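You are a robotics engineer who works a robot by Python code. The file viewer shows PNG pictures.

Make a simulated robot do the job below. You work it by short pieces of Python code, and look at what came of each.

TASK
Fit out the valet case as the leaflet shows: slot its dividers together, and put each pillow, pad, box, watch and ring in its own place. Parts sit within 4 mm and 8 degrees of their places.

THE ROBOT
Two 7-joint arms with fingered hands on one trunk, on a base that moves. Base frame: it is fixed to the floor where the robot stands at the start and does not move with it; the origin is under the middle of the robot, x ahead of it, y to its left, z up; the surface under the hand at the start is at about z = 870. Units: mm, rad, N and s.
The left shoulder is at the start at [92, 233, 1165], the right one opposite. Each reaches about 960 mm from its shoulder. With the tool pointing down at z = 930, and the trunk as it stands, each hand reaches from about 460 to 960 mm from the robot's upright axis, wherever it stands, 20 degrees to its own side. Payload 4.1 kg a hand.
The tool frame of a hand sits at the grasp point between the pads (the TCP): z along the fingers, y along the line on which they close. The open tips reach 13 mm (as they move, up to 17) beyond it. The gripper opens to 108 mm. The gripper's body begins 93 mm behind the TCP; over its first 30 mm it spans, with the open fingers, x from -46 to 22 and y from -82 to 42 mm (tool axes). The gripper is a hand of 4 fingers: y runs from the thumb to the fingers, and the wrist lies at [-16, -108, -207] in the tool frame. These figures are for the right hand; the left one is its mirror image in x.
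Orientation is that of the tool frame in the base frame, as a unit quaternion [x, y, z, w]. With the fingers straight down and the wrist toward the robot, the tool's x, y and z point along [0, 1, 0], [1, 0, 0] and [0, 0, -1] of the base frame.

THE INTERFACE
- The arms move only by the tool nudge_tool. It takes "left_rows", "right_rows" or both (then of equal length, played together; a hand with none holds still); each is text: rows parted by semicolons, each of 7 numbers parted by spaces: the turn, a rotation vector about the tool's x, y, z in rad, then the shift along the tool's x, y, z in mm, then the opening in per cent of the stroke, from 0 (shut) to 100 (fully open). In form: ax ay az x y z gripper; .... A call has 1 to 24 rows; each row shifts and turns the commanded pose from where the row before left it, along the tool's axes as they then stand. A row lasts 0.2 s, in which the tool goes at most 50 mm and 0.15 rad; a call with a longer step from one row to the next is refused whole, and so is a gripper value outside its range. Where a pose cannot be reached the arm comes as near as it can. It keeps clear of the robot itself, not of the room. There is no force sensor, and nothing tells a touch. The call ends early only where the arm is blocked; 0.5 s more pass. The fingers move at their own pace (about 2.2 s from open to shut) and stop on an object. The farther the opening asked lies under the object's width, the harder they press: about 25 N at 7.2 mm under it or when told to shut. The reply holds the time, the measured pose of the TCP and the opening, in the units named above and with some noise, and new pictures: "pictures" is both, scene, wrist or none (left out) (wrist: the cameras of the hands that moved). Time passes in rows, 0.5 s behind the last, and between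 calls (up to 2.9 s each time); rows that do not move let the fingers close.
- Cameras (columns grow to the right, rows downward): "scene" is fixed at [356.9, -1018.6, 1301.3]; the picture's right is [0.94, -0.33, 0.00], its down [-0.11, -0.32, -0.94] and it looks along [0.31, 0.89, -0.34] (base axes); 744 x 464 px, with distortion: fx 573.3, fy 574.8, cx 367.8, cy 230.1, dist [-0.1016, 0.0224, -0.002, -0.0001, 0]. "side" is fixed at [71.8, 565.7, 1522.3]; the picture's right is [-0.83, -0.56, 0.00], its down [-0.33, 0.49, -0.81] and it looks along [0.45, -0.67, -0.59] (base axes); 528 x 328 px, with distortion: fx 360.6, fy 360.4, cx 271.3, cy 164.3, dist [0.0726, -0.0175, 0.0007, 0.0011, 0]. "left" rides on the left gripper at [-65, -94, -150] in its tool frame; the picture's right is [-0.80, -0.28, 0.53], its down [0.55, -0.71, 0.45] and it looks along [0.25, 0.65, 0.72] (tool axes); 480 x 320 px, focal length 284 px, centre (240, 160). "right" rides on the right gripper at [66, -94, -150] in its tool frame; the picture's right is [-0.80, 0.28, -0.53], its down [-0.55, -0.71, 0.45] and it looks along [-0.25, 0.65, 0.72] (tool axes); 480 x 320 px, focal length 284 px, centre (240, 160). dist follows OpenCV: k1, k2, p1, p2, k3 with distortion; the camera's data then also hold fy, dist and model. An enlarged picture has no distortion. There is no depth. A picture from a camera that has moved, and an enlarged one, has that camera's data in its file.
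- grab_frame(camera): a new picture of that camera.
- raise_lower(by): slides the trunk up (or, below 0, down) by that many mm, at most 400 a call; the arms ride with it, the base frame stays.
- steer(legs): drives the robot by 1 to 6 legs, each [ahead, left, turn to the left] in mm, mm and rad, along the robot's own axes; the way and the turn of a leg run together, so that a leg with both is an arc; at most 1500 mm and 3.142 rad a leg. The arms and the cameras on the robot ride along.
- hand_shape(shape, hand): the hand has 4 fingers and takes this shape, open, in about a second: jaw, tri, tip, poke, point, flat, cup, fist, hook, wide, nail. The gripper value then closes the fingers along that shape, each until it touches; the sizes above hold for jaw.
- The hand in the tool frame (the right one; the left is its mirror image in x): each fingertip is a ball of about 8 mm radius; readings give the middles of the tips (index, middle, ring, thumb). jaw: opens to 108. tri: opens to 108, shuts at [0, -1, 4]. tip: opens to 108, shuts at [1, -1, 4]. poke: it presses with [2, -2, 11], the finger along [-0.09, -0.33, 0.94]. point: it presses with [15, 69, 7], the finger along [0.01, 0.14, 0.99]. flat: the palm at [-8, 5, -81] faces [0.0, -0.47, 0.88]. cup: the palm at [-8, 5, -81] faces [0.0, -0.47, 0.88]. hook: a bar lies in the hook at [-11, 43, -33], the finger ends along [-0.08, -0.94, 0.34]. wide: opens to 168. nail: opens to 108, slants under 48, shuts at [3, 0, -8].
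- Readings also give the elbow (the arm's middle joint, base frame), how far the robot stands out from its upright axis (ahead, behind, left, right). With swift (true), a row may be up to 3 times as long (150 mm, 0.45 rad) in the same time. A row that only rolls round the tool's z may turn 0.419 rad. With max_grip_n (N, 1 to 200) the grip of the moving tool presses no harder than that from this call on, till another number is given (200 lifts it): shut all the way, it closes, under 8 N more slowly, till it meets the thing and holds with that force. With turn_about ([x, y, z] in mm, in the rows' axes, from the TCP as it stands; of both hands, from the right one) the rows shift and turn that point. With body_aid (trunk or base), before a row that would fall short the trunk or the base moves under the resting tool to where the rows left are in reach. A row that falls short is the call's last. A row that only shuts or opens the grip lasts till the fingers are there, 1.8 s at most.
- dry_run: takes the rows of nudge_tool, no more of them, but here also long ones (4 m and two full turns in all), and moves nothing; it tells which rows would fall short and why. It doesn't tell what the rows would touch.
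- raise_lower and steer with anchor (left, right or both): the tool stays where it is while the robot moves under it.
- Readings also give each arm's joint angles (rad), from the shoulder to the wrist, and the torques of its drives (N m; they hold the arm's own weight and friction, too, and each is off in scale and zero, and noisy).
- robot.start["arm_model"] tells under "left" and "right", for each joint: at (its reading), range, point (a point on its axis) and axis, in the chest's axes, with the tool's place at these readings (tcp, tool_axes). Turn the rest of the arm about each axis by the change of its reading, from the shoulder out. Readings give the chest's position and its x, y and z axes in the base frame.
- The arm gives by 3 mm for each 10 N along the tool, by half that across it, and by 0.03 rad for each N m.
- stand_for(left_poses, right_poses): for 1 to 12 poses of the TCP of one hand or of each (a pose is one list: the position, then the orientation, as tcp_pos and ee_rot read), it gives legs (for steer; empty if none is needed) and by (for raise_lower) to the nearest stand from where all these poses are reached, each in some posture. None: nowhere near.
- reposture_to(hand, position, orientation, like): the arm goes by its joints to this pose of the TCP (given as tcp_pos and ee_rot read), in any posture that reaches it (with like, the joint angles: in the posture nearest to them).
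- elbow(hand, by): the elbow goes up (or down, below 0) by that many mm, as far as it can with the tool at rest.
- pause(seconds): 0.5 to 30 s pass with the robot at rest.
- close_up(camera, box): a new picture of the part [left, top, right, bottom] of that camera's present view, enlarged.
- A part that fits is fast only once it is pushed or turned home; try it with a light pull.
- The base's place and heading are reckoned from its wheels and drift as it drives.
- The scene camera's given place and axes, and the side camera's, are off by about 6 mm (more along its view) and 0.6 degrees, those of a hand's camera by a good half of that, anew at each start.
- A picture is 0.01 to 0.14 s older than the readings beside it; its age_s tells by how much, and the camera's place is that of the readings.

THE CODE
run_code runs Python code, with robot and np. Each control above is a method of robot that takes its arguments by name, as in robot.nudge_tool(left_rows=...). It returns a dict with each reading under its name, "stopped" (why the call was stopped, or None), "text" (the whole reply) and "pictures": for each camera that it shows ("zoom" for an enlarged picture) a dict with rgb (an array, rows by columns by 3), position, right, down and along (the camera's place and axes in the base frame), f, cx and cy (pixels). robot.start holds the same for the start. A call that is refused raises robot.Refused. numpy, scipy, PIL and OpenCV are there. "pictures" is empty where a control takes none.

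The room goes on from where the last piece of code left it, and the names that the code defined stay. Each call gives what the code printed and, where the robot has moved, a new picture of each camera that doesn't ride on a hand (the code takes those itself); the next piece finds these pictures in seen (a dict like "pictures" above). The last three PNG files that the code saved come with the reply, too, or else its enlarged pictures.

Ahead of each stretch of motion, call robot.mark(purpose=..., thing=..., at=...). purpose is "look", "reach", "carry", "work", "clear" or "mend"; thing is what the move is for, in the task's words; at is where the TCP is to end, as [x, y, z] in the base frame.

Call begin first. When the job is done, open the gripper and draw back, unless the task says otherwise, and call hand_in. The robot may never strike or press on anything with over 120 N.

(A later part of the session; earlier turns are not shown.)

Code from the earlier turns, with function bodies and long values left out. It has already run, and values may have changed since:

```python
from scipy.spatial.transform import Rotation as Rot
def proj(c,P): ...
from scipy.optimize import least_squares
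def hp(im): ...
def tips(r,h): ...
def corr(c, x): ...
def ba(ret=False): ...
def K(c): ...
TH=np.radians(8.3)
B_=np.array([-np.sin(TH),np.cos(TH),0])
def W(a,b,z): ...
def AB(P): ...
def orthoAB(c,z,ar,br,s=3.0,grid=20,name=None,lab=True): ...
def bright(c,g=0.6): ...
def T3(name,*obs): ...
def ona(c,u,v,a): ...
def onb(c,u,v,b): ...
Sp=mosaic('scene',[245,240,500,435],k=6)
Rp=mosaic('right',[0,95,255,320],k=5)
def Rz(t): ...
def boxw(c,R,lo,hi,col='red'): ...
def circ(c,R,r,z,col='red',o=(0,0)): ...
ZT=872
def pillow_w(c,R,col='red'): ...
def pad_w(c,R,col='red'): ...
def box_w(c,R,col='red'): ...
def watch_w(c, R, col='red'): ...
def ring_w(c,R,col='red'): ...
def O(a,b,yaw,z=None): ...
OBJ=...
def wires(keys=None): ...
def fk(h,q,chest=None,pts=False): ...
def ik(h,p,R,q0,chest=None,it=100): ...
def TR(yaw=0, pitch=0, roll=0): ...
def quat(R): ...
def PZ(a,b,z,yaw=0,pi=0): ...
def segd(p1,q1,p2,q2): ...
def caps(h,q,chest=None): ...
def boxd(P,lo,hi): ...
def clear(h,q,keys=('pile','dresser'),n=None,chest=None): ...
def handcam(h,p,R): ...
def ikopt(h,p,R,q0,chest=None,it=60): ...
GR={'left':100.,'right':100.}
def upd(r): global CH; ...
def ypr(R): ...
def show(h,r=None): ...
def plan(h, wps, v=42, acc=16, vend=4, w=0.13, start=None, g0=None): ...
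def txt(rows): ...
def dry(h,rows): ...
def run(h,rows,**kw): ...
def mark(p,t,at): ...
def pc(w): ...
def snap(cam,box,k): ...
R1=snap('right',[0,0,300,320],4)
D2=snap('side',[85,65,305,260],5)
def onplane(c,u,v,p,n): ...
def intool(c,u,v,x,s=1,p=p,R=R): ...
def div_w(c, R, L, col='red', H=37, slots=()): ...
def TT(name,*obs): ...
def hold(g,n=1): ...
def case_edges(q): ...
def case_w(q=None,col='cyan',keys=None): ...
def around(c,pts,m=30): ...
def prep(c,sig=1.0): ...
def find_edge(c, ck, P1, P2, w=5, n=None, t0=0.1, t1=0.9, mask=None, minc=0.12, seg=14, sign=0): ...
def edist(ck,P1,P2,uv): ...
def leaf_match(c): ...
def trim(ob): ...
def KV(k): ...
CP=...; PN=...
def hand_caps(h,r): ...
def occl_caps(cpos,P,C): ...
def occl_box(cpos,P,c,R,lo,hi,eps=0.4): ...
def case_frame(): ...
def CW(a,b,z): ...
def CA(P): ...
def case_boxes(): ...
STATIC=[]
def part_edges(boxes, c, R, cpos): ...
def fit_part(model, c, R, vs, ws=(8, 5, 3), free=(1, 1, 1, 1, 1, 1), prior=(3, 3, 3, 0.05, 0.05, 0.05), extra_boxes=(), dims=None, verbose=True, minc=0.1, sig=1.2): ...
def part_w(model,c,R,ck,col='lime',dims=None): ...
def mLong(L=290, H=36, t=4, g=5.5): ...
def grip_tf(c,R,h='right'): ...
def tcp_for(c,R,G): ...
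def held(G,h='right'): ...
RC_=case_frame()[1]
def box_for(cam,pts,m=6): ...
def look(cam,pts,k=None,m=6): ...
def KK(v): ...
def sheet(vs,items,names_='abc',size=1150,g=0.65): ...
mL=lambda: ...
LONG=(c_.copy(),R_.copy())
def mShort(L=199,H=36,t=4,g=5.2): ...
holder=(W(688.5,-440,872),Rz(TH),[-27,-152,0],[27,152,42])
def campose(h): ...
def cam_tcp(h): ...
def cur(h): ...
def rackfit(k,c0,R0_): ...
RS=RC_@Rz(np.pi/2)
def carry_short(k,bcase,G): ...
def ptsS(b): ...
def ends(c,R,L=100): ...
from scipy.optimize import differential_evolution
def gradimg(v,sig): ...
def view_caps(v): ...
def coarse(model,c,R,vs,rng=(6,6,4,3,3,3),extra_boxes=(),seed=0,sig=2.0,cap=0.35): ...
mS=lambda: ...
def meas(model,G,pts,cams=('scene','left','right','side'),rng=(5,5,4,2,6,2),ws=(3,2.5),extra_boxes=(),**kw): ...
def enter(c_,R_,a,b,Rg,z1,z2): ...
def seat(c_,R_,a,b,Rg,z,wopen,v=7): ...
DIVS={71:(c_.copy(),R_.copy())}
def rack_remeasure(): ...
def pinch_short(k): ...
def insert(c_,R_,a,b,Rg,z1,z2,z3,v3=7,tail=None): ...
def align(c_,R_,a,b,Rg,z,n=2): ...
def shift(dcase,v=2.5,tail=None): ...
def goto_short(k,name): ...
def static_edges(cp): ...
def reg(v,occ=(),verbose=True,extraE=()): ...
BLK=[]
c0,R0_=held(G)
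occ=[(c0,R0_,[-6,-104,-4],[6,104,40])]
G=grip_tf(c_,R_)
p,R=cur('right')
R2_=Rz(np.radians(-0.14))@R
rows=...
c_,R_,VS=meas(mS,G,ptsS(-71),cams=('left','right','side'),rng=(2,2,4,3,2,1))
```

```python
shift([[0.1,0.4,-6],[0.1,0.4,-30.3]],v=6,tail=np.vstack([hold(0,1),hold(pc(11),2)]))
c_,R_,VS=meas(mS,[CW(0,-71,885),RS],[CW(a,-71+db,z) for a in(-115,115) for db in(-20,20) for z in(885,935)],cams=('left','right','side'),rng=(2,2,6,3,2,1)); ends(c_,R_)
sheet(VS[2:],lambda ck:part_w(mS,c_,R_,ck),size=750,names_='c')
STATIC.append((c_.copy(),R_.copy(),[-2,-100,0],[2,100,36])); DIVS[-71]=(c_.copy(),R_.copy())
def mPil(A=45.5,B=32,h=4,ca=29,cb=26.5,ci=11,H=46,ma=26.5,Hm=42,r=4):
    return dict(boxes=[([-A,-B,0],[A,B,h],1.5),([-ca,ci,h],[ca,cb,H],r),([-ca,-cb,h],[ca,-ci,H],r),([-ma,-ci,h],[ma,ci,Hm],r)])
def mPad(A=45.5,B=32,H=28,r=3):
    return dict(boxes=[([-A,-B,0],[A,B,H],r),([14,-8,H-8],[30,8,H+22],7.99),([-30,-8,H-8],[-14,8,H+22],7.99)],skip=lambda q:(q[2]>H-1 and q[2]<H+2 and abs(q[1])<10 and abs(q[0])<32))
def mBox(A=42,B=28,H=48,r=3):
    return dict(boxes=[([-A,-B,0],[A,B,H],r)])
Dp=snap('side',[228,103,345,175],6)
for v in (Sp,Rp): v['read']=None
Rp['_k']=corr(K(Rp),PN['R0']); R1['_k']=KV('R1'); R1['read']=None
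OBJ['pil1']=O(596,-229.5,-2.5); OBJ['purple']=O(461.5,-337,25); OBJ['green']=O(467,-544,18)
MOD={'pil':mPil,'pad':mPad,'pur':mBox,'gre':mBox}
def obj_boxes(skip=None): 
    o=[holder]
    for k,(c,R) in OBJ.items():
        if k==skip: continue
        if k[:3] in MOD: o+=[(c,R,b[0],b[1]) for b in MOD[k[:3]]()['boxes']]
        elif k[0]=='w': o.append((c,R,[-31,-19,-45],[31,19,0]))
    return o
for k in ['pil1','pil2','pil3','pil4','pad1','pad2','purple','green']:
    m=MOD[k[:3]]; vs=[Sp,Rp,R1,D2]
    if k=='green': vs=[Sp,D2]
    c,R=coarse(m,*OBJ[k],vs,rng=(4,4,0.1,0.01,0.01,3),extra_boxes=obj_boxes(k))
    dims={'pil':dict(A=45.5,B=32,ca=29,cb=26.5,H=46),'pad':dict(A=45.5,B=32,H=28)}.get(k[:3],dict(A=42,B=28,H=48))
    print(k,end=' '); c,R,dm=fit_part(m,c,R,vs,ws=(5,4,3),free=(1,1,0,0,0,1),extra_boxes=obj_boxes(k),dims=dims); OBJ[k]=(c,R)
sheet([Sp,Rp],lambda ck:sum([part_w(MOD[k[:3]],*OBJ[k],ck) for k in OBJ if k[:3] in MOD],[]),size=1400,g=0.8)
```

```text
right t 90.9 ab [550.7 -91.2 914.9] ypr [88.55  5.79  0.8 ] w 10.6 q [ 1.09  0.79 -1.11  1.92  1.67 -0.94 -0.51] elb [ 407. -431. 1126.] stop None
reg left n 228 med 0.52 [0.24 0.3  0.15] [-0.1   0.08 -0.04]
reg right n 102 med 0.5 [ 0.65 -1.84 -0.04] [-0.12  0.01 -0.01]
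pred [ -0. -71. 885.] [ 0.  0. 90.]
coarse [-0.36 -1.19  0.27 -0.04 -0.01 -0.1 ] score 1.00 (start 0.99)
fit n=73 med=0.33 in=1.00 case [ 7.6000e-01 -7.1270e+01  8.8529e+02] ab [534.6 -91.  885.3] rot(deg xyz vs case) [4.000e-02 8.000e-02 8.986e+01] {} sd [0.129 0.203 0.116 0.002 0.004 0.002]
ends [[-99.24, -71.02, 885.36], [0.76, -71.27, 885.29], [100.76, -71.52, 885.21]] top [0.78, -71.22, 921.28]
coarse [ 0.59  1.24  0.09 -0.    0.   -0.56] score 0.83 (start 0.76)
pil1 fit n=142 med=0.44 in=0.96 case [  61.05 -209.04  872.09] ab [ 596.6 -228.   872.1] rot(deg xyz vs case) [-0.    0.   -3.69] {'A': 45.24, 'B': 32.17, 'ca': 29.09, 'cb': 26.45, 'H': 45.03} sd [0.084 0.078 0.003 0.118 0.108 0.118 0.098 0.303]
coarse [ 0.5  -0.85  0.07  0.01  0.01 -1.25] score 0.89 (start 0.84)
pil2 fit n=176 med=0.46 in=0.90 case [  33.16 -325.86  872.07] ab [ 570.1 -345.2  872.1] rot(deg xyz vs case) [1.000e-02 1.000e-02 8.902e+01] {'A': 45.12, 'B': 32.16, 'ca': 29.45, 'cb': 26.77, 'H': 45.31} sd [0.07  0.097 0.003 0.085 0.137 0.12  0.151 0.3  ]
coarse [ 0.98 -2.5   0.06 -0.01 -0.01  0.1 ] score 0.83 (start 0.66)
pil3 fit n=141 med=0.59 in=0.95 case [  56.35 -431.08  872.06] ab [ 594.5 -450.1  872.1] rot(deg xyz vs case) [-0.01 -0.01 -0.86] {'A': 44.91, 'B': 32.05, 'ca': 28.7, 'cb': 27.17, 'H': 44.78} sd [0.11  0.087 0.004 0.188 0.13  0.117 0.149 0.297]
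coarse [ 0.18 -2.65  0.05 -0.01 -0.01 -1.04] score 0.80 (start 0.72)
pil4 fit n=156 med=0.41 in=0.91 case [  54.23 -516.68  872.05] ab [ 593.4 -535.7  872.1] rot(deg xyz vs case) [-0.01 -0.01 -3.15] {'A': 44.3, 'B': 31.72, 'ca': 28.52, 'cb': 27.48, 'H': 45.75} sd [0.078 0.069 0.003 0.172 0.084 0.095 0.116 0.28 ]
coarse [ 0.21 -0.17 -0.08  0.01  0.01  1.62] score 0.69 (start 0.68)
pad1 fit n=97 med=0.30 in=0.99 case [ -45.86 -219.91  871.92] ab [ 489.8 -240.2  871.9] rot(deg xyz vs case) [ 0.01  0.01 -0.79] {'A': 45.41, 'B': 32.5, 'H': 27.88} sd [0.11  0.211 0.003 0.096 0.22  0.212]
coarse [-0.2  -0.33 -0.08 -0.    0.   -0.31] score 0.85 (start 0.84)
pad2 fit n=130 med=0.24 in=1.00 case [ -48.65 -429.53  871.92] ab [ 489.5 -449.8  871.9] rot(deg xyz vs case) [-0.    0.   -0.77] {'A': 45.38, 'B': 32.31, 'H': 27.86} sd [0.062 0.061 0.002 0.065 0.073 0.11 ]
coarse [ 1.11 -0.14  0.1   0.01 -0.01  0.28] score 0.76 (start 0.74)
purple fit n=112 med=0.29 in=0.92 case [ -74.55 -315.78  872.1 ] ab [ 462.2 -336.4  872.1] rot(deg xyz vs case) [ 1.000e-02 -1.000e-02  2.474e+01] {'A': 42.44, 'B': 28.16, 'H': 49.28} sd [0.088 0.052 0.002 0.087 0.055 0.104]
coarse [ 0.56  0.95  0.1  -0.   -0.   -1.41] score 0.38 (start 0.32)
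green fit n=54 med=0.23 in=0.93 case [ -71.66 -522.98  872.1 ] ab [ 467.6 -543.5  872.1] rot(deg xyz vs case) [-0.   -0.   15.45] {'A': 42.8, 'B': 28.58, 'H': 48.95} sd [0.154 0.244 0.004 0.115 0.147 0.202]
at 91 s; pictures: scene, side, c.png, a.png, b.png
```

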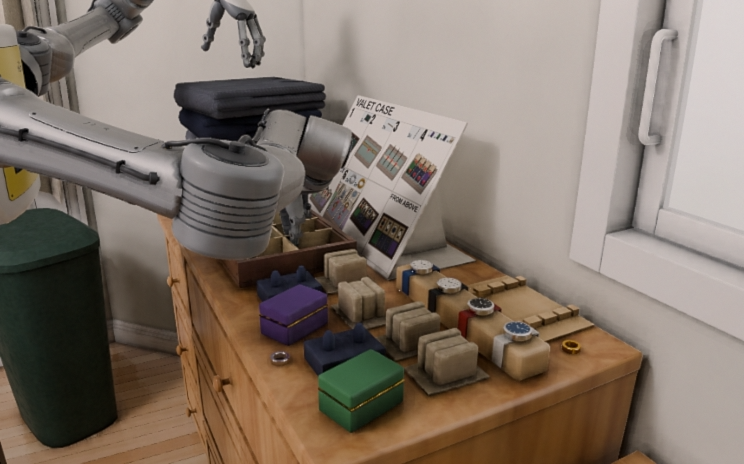

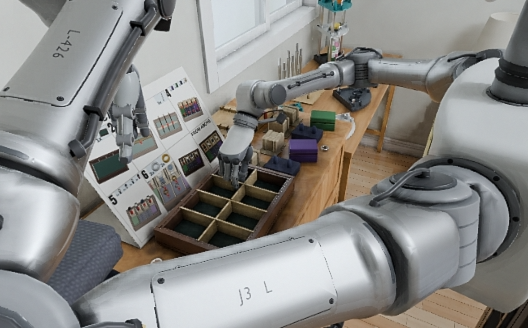

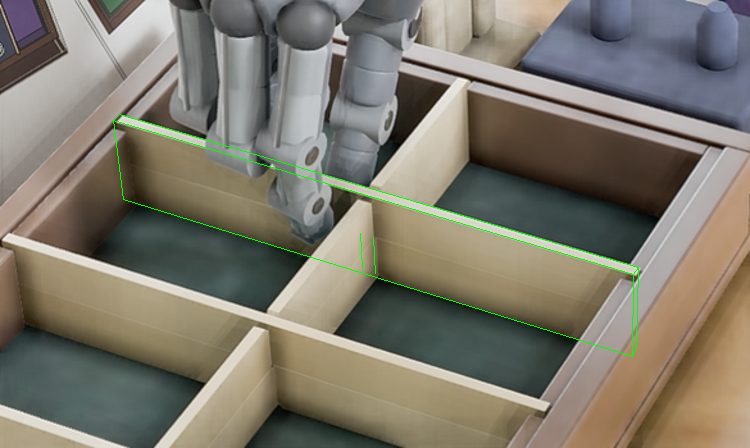

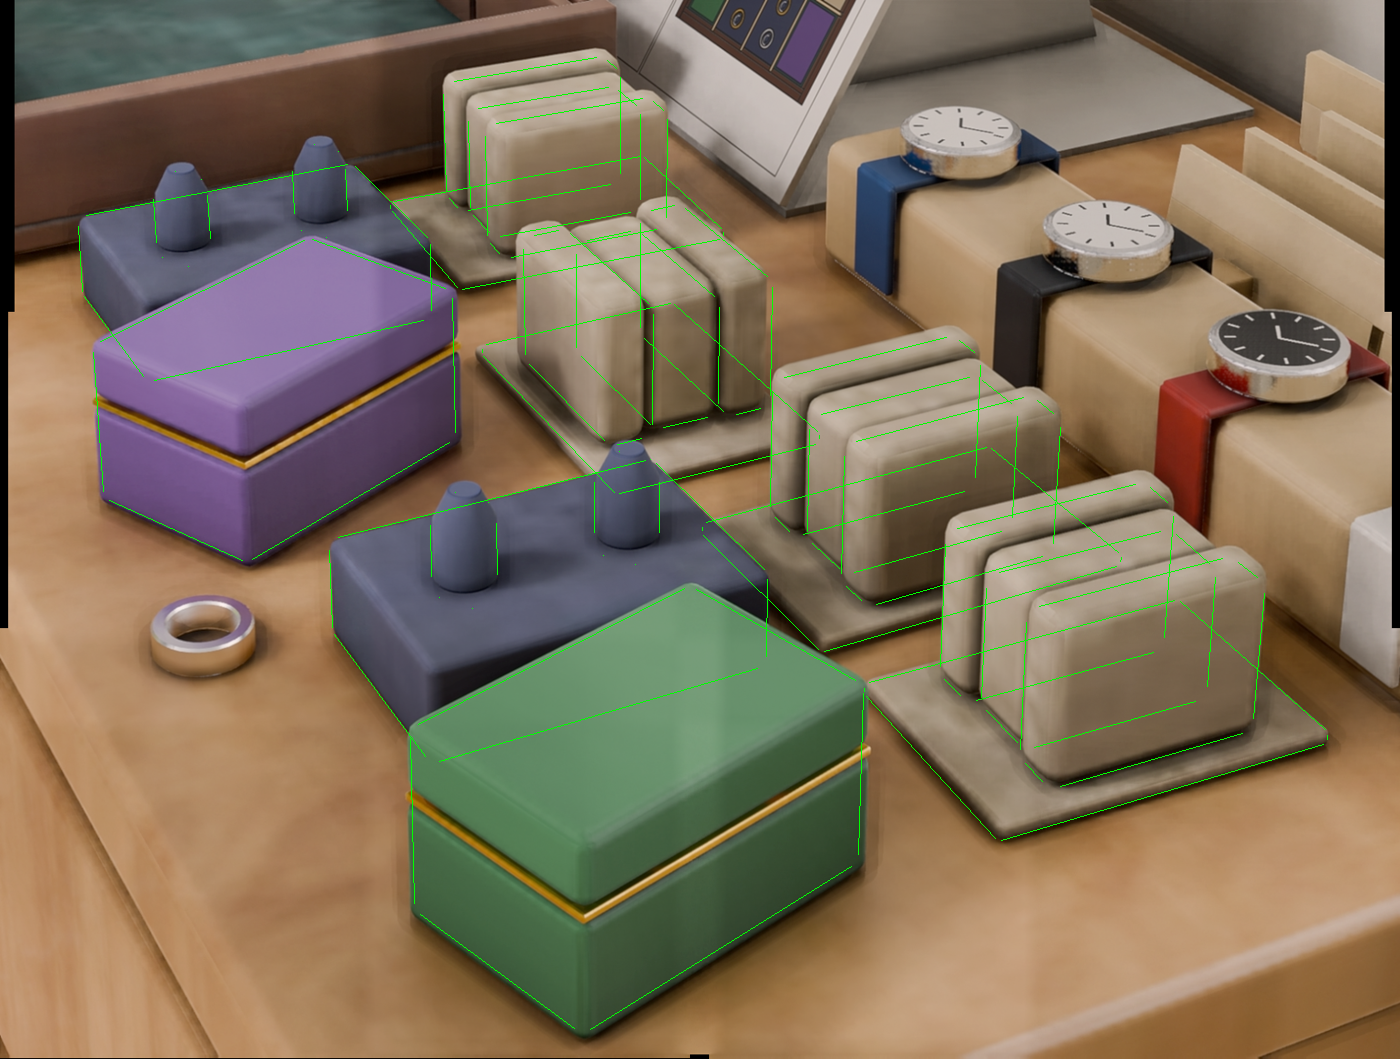

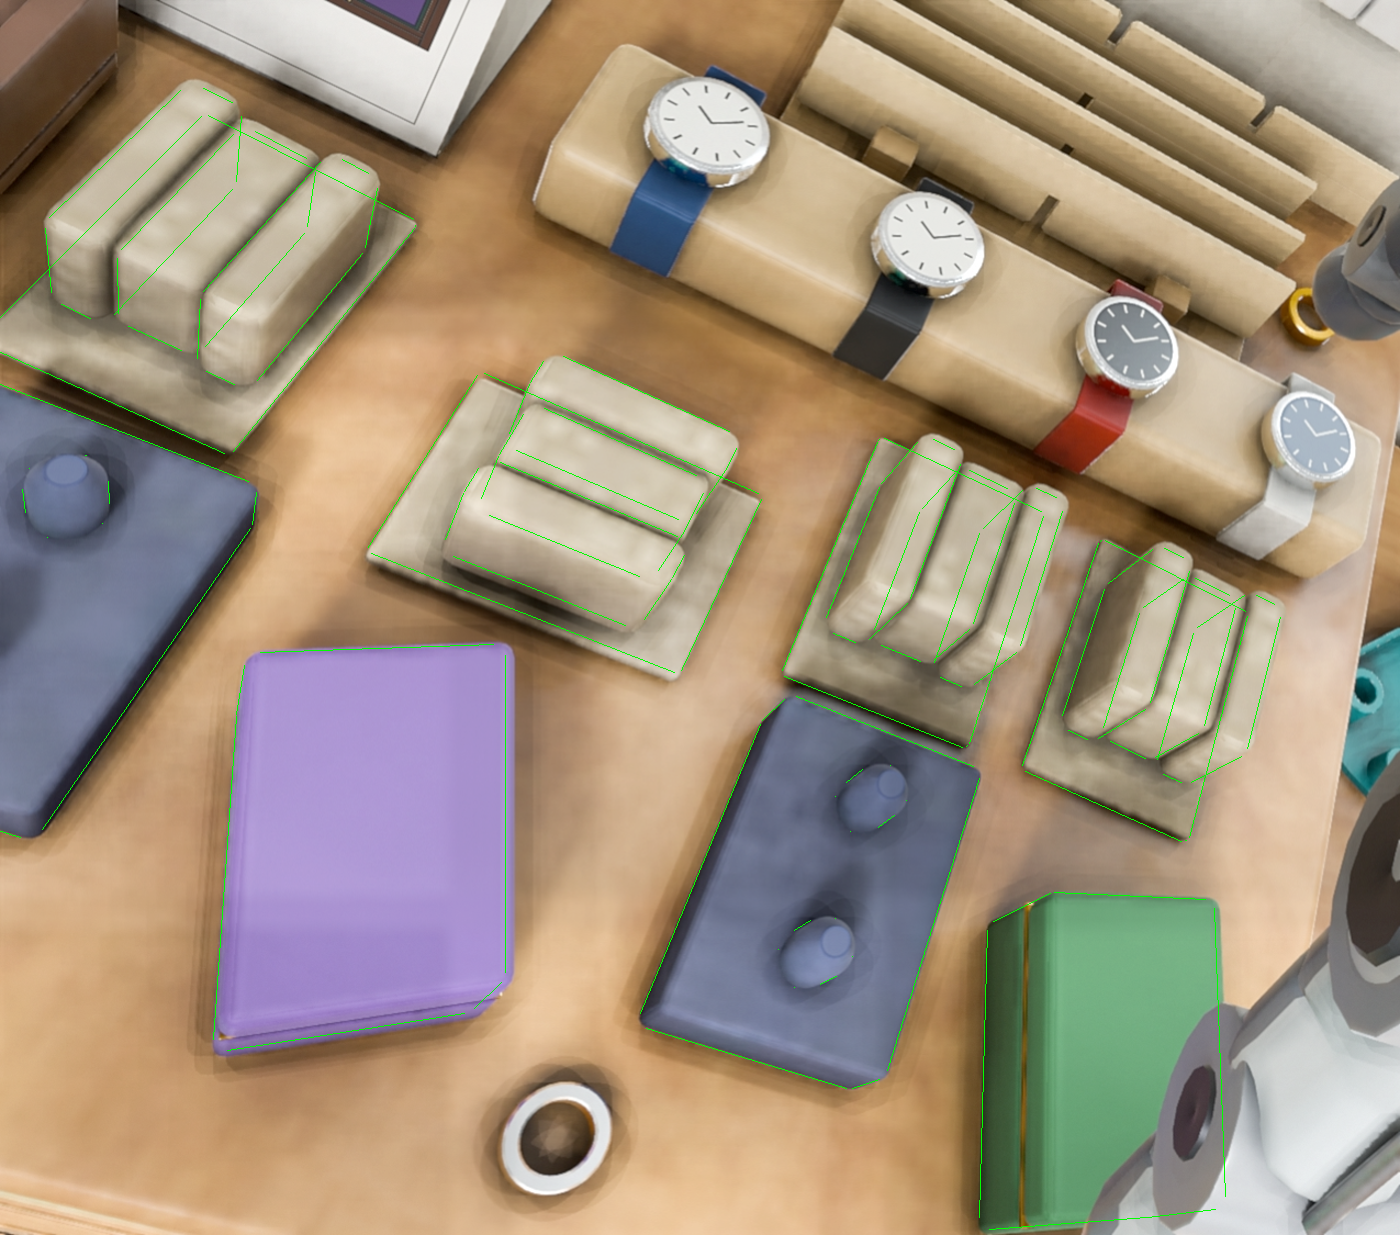

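```python
def mPil(A=45.3,B=32.3,h=4,ca=29,cb=26.8,ci=11,H=45,ma=26.5,Hm=42,r=4):
    return dict(boxes=[([-A,-B,0],[A,B,h],1.5),([-ca,ci,h],[ca,cb,H],r),([-ca,-cb,h],[ca,-ci,H],r),([-ma,-ci,h],[ma,ci,Hm],r)])
def mPad(A=45.45,B=32.4,H=28,r=3):
    return dict(boxes=[([-A,-B,0],[A,B,H],r),([14.2,-7.8,H-8],[29.8,7.8,H+22],7.79),([-29.8,-7.8,H-8],[-14.2,7.8,H+22],7.79)],skip=lambda q:(((q[2]>H-9 and q[2]<H+2) or q[2]>H+15) and abs(q[1])<10 and abs(q[0])<32))
def mBox(A=42.5,B=28.3,H=49.2,r=3): return dict(boxes=[([-A,-B,0],[A,B,H],r)])
MOD={'pil':mPil,'pad':mPad,'pur':mBox,'gre':mBox}
def yaw_of(R): return np.degrees(Rot.from_matrix(Rz(-TH)@R).as_euler('xyz')[2])
p,R=cur('right'); c,Ro=OBJ['pil1']; Rg=TR(yaw_of(Ro)+90,2)
above=c+[0,0,105]
rows,_,_=plan('right',[dict(p=p+[0,0,60],r=30,v=25),dict(p=above,R=Rg)],v=35); print(len(rows),dry('right',rows)['text'][:25])
mark('reach','pillow 1',c+[0,0,43])
run('right',rows)
r=upd(robot.hand_shape(shape='tri',hand='right')); GR['right']=100; print(r['right_fingertips'])
rows,_,_=plan('right',[dict(p=c+[0,0,62]-B_*1.5,R=Rg,g=pc(64),v=12)],vend=3); rows=np.vstack([rows,hold(pc(64),1)]); print(len(rows))
r=run('right',rows); print(r['right_fingertips'])
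pp=[c+Ro@np.array([x,y,z]) for x in(-50,50) for y in(-65,65) for z in(0,110)]
V=[look('scene',pp),look('side',pp),look('right',[c+Ro@np.array([x,y,z]) for x in(-50,50) for y in(-55,65) for z in(0,70)])]
sheet(V,lambda ck:part_w(mPil,c,Ro,ck)+[('ball',P,8) for P in tips(r,'right')[[0,1,3]]],size=950)
```

```text
8 every row is in reach
rig
right t 92.9 ab [ 596.5 -229.6  977.9] ypr [87.19  2.21  0.58] w 10.5 q [ 1.14  0.97 -0.97  1.74  1.92 -1.18 -0.77] elb [ 388. -478. 1174.] stop None
[[8.9, 60.3, 3.8], [-9.5, 53.5, 3.7], [-26.7, -8.4, -59.9], [-7.0, -59.7, 2.4]]
6
right t 95.5 ab [ 596.6 -229.8  934.1] ypr [86.63  1.82 -0.31] w 62.6 q [ 1.09  0.95 -1.01  1.74  1.86 -1.11 -0.79] elb [ 383. -477. 1158.] stop None
[[8.7, 40.7, 5.1], [-8.2, 39.4, 4.7], [-26.7, -8.4, -59.9], [-4.5, -38.3, 3.1]]
at 95 s; pictures: scene, side, a.png, b.png, c.png
```

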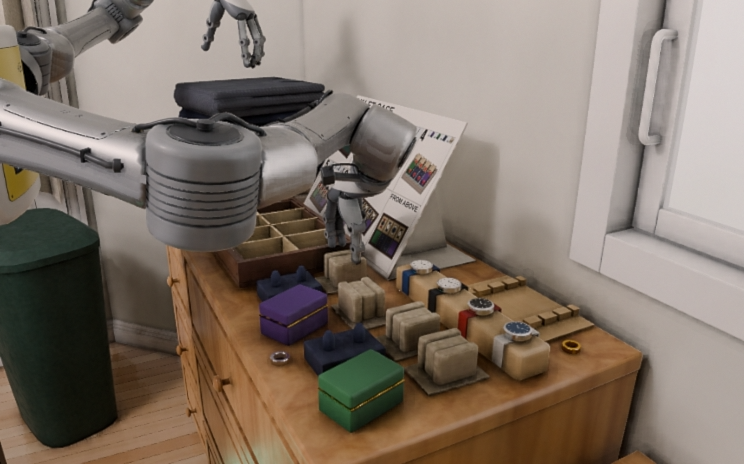

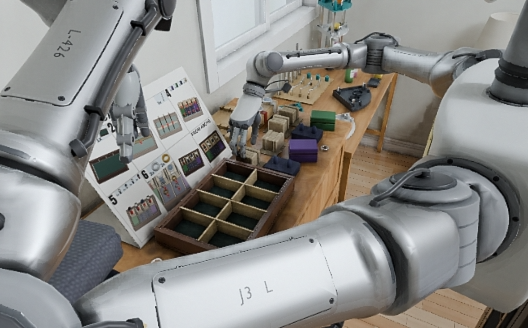

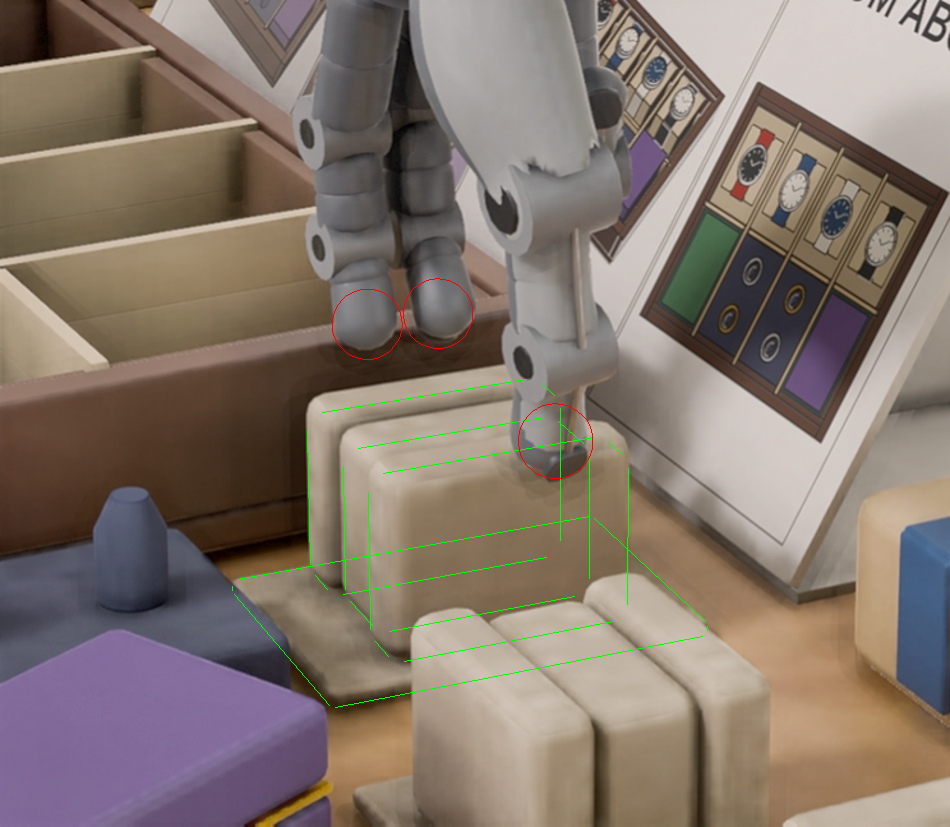

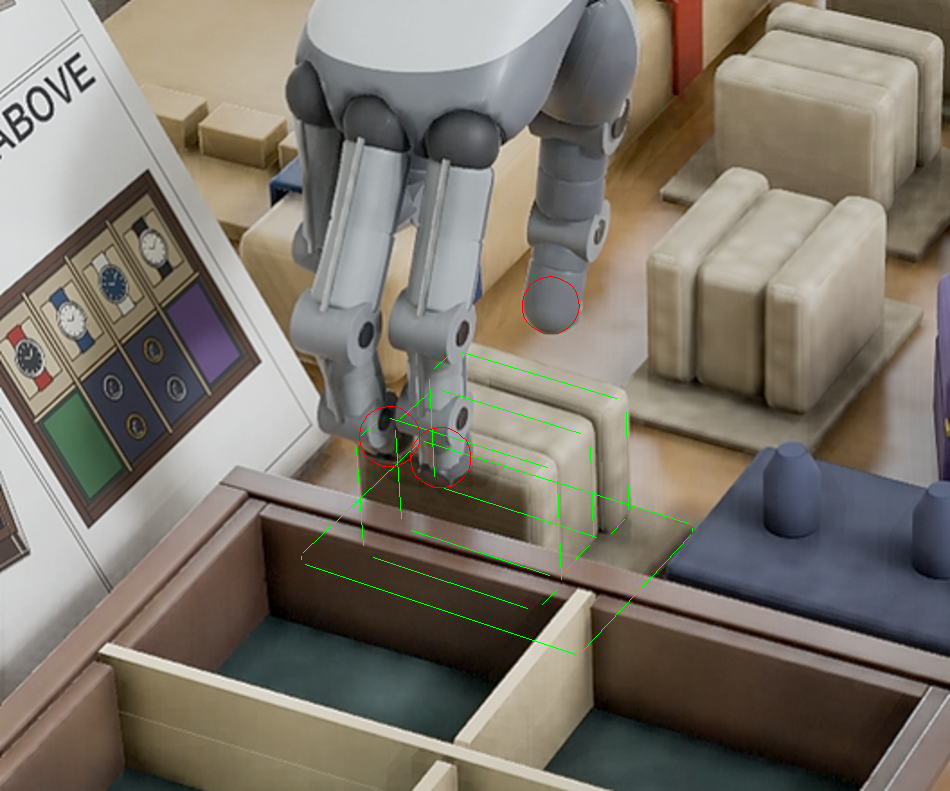

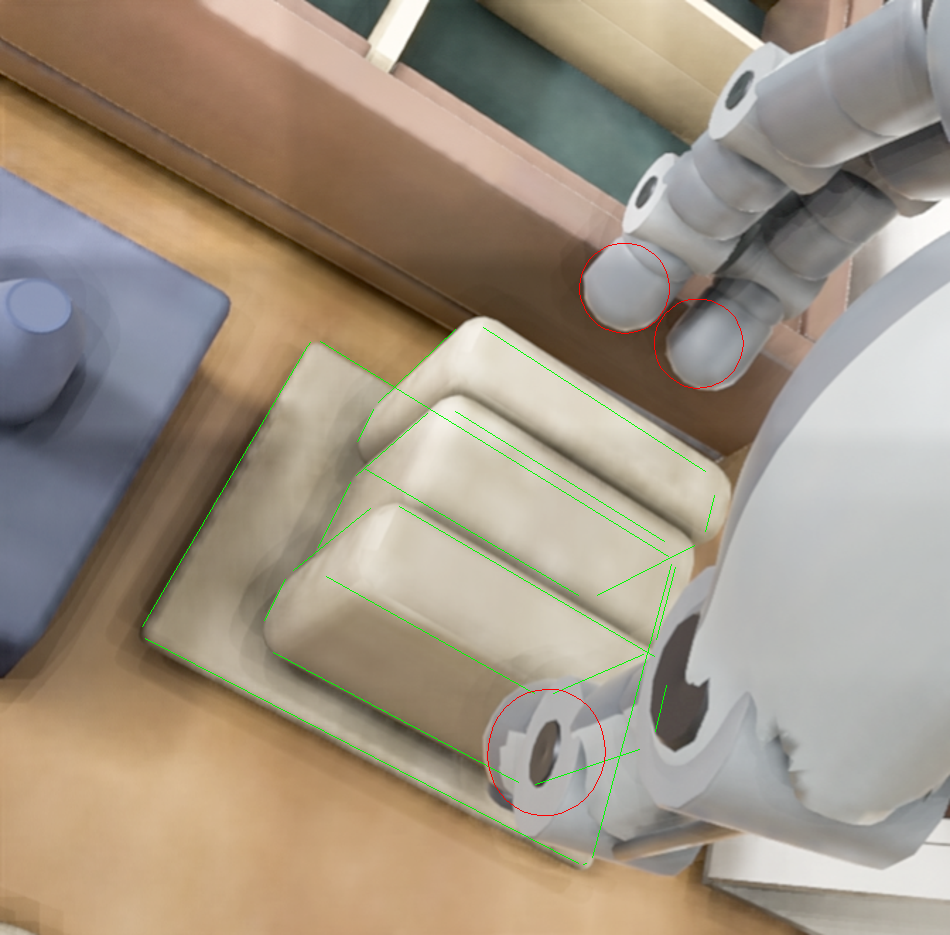

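```python
reg(V[2],[(c,Ro,[-48,-35,0],[48,35,52])])
c2,R2_,dm=fit_part(mPil,c,Ro,V+[Sp,Rp],ws=(3,2.5,2.5),free=(1,1,0,0,0,1),extra_boxes=obj_boxes('pil1'),dims=dict(A=45.3,B=32.3,ca=29,cb=26.8,H=48,Hm=44.5,ma=26.5,ci=11))
sheet(V,lambda ck:part_w(mPil,c2,R2_,ck,dims=dm),size=950)
```

```text
reg right n 20 med 0.41 [0.19 0.02 0.03] [-0.01  0.01 -0.01]
fit n=211 med=0.59 in=0.97 case [  61.2  -209.07  872.09] ab [ 596.7 -228.1  872.1] rot(deg xyz vs case) [-0.   0.  -3.6] {'A': 45.12, 'B': 32.24, 'ca': 29.04, 'cb': 26.71, 'H': 49.02, 'Hm': 45.2, 'ma': 27.47, 'ci': 10.85} sd [0.072 0.074 0.003 0.095 0.118 0.096 0.096 0.135 0.241 0.128 0.112]
at 95 s; pictures: a.png, b.png, c.png
```

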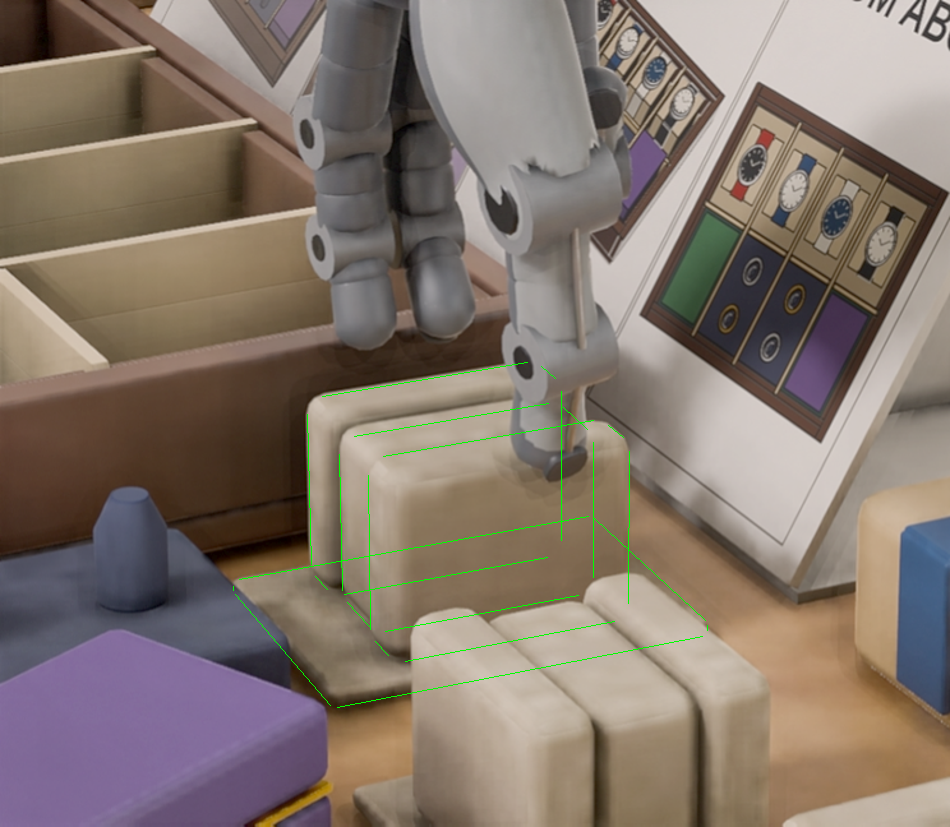

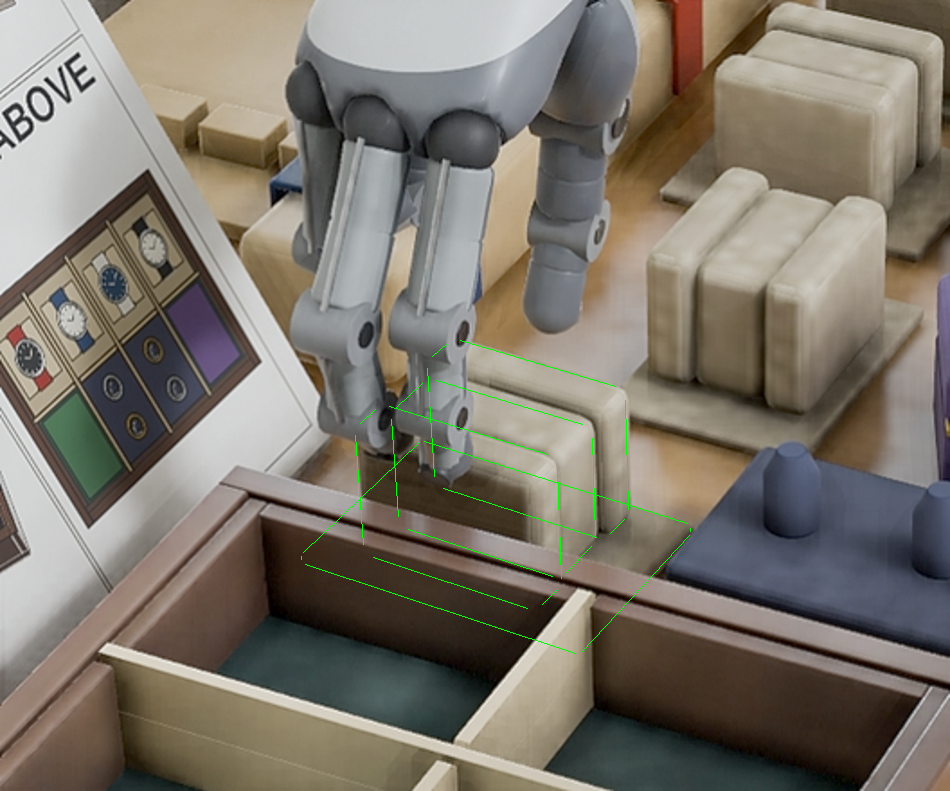

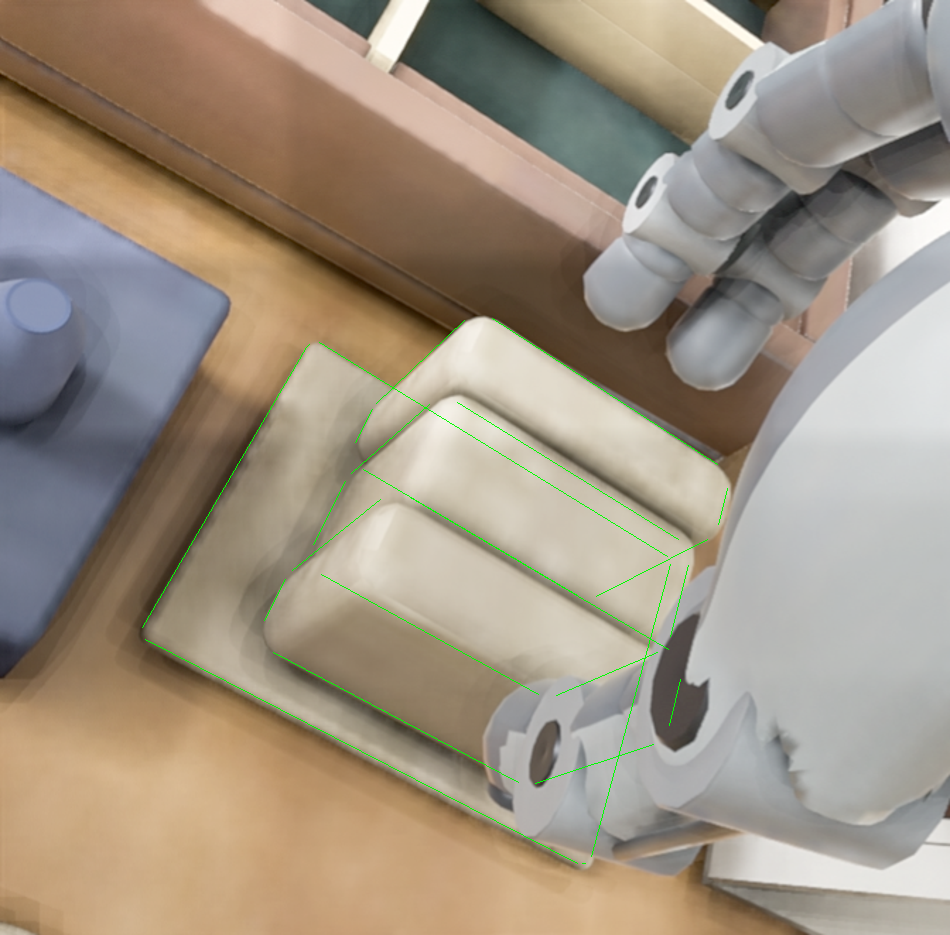

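```python
def mPil(A=45.25,B=32.3,h=4,ca=29,cb=26.75,ci=11,H=49,ma=27,Hm=45.3,r=4):
    return dict(boxes=[([-A,-B,0],[A,B,h],1.5),([-ca,ci,h],[ca,cb,H],r),([-ca,-cb,h],[ca,-ci,H],r),([-ma,-ci,h],[ma,ci,Hm],r)])
MOD['pil']=mPil; OBJ['pil1']=(c2,R2_)
def grasp_pose(k,z,pitch=2,off=(1.0,-0.7),dy=90):
    c,Ro=OBJ[k]; y=yaw_of(Ro)+dy; y=(y+45)%180-45
    Rg=TR(y,pitch); return np.array([c[0],c[1],ZT+z])+TR(y)@np.array([off[0],off[1],0]),Rg
def grip(k,pg,Rg,force=15,n=2):
    rows,_,_=plan('right',[dict(p=pg,R=Rg,v=7)],vend=2); rows=np.vstack([rows,hold(GR['right']),hold(0,n)])
    r=run('right',rows,max_grip_n=force); print(r['right_fingertips'])
    m=MOD[k[:3]]; c,Ro=OBJ[k]; pp=[c+Ro@np.array([x,y,z]) for x in(-52,52) for y in(-45,45) for z in(0,65)]
    V=[look('scene',pp),look('side',pp),look('right',pp)]
    c1,R1_=coarse(m,c,Ro,V[:2],rng=(3,3,1,1.5,1.5,4),extra_boxes=obj_boxes(k)); c1,R1_,_=fit_part(m,c1,R1_,V[:2],ws=(3,2.5),extra_boxes=obj_boxes(k),prior=(3,3,1,.01,.01,.05))
    sheet(V,lambda ck:part_w(m,c1,R1_,ck),size=750); G=grip_tf(c1,R1_); print('G',G[0].round(1)); return G
pg,Rg=grasp_pose('pil1',47); print(AB(pg))
G=grip('pil1',pg,Rg)
```

```text
[ 595.67668594 -228.71333605  919.        ]
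right t 97.8 ab [ 594.9 -228.3  917.8] ypr [87.2   1.85  0.26] w 48.2 q [ 1.07  0.93 -1.02  1.73  1.86 -1.11 -0.82] elb [ 380. -472. 1152.] stop None
[[8.5, 31.6, 3.5], [-9.3, 31.8, 3.9], [-26.6, -6.5, -63.9], [-2.6, -32.9, 3.6]]
coarse [-0.11 -0.68  1.   -0.54  0.59 -0.18] score 0.89 (start 0.79)
fit n=41 med=0.33 in=1.00 case [  60.81 -209.38  872.65] ab [ 596.3 -228.4  872.6] rot(deg xyz vs case) [-0.35  0.34 -2.75] {} sd [0.232 0.51  0.236 0.005 0.005 0.006]
G [-1.5 -1.4 45.5]
at 98 s; pictures: scene, side, a.png, b.png, c.png
```

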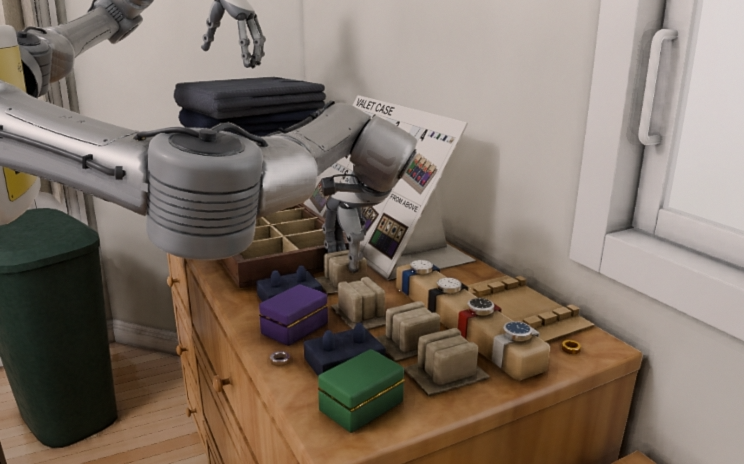

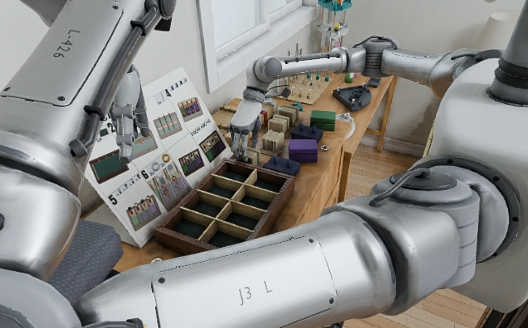

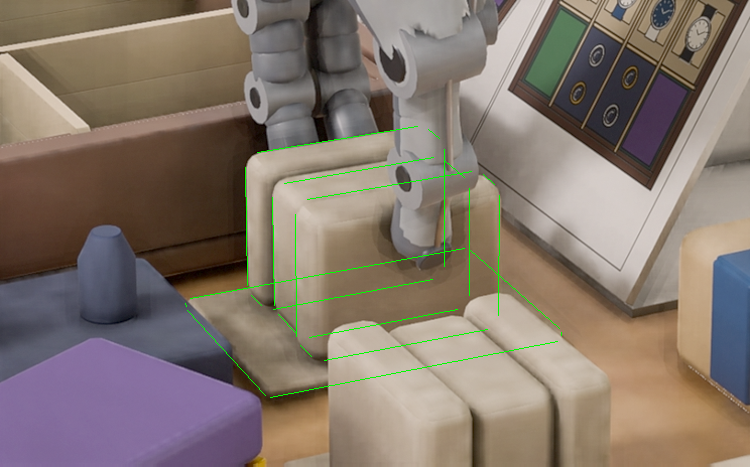

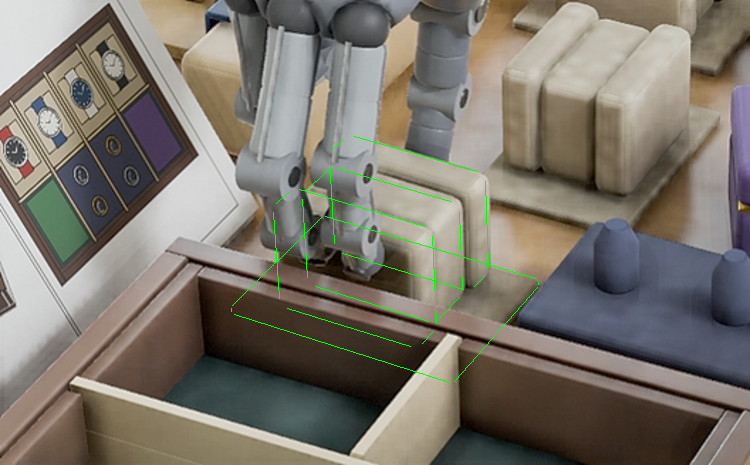

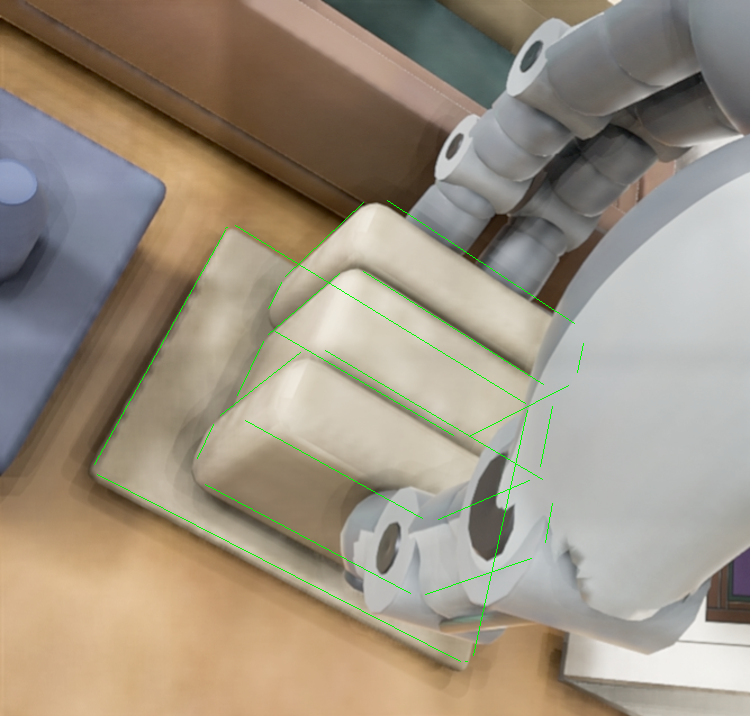

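```python
def cell(row,col): return (48.5*row,106.5-71*col)   # row +1 far, -1 near; col 0..3 from the left
def carry(k,name,G,row,col,zh=927.5,zc=952,flip=None):
    a,b=cell(row,col); p,R=cur('right'); c,Ro=held(G)
    best=None
    for Rg in (RC_,RC_@Rz(np.pi)):
        pT,RT=tcp_for(CW(a,b,zh),Rg,G); e=abs(ypr(RT)[0]-90)
        if best is None or e<best[0]: best=(e,pT,RT,Rg)
    _,pT,RT,Rg=best; up=zc-c[2]; print(AB(pT).round(1),ypr(RT).round(1))
    dirn=(pT-p)*[1,1,0]; dirn/=np.linalg.norm(dirn)
    rows,PPp,_=plan('right',[dict(p=p+[0,0,up],r=22,v=24),dict(p=pT+[0,0,zc-zh],R=RT,r=18),dict(p=pT,v=11)],v=40,w=0.14)
    d=dry('right',rows)['text']; print(len(rows),d[:22])
    if not d.startswith('every'): print(d); return None
    mark('carry',name,pT-[0,0,zh-885]); run('right',rows); return Rg
def ptsC(a,b,z0=915,z1=985): return [CW(a+x,b+y,z) for x in(-62,62) for y in(-48,48) for z in(z0,z1)]
def corners(c,R,a,b,A=45.3,B=32.3):
    Q=np.array([CA(c+R@np.array([x,y,0])) for x in(-A,A) for y in(-B,B)])-[a,b,0]
    print('off',(CA(c)-[a,b,0]).round(2),'gaps far %.1f near %.1f left %.1f right %.1f'%(46.5-Q[:,0].max(),46.5+Q[:,0].min(),33.5-Q[:,1].max(),33.5+Q[:,1].min()),'z',Q[:,2].min().round(1),Q[:,2].max().round(1))
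Rg=carry('pil1','pillow 1',G,1,0); a,b=cell(1,0)
c_,R_,VS=meas(mPil,G,ptsC(a,b),rng=(4,4,3,3,3,3)); corners(c_,R_,a,b)
sheet(VS[1:],lambda ck:part_w(mPil,c_,R_,ck),size=900)
```

```text
[578.7  87.  973. ] [90.   2.2 -0. ]
15 every row is in reach

right t 101.3 ab [578.4  87.  974.3] ypr [90.2   2.51 -0.3 ] w 47.8 q [ 1.35  0.41 -1.17  1.69  1.56 -0.99 -0.27] elb [ 467. -269. 1165.] stop None
reg left n 198 med 0.54 [ 0.38  0.11 -0.11] [-0.1   0.03 -0.01]
reg right n 32 med 0.33 [1.8  0.16 0.41] [ 0.    0.01 -0.12]
pred [ 48.02 106.82 928.42] [ 0.22 -0.24  0.24]
coarse [ 0.63 -1.49  0.53 -1.51  0.94 -0.92] score 0.95 (start 0.86)
fit n=127 med=0.62 in=0.90 case [ 48.29 104.98 929.3 ] ab [580.1  85.8 929.3] rot(deg xyz vs case) [-1.57  0.6  -0.54] {} sd [0.083 0.116 0.144 0.004 0.004 0.003]
off [-2.100e-01 -1.520e+00  9.293e+02] gaps far 1.1 near 0.7 left 2.3 right -0.7 z 927.9 930.7
at 101 s; pictures: scene, side, a.png, b.png, c.png
```

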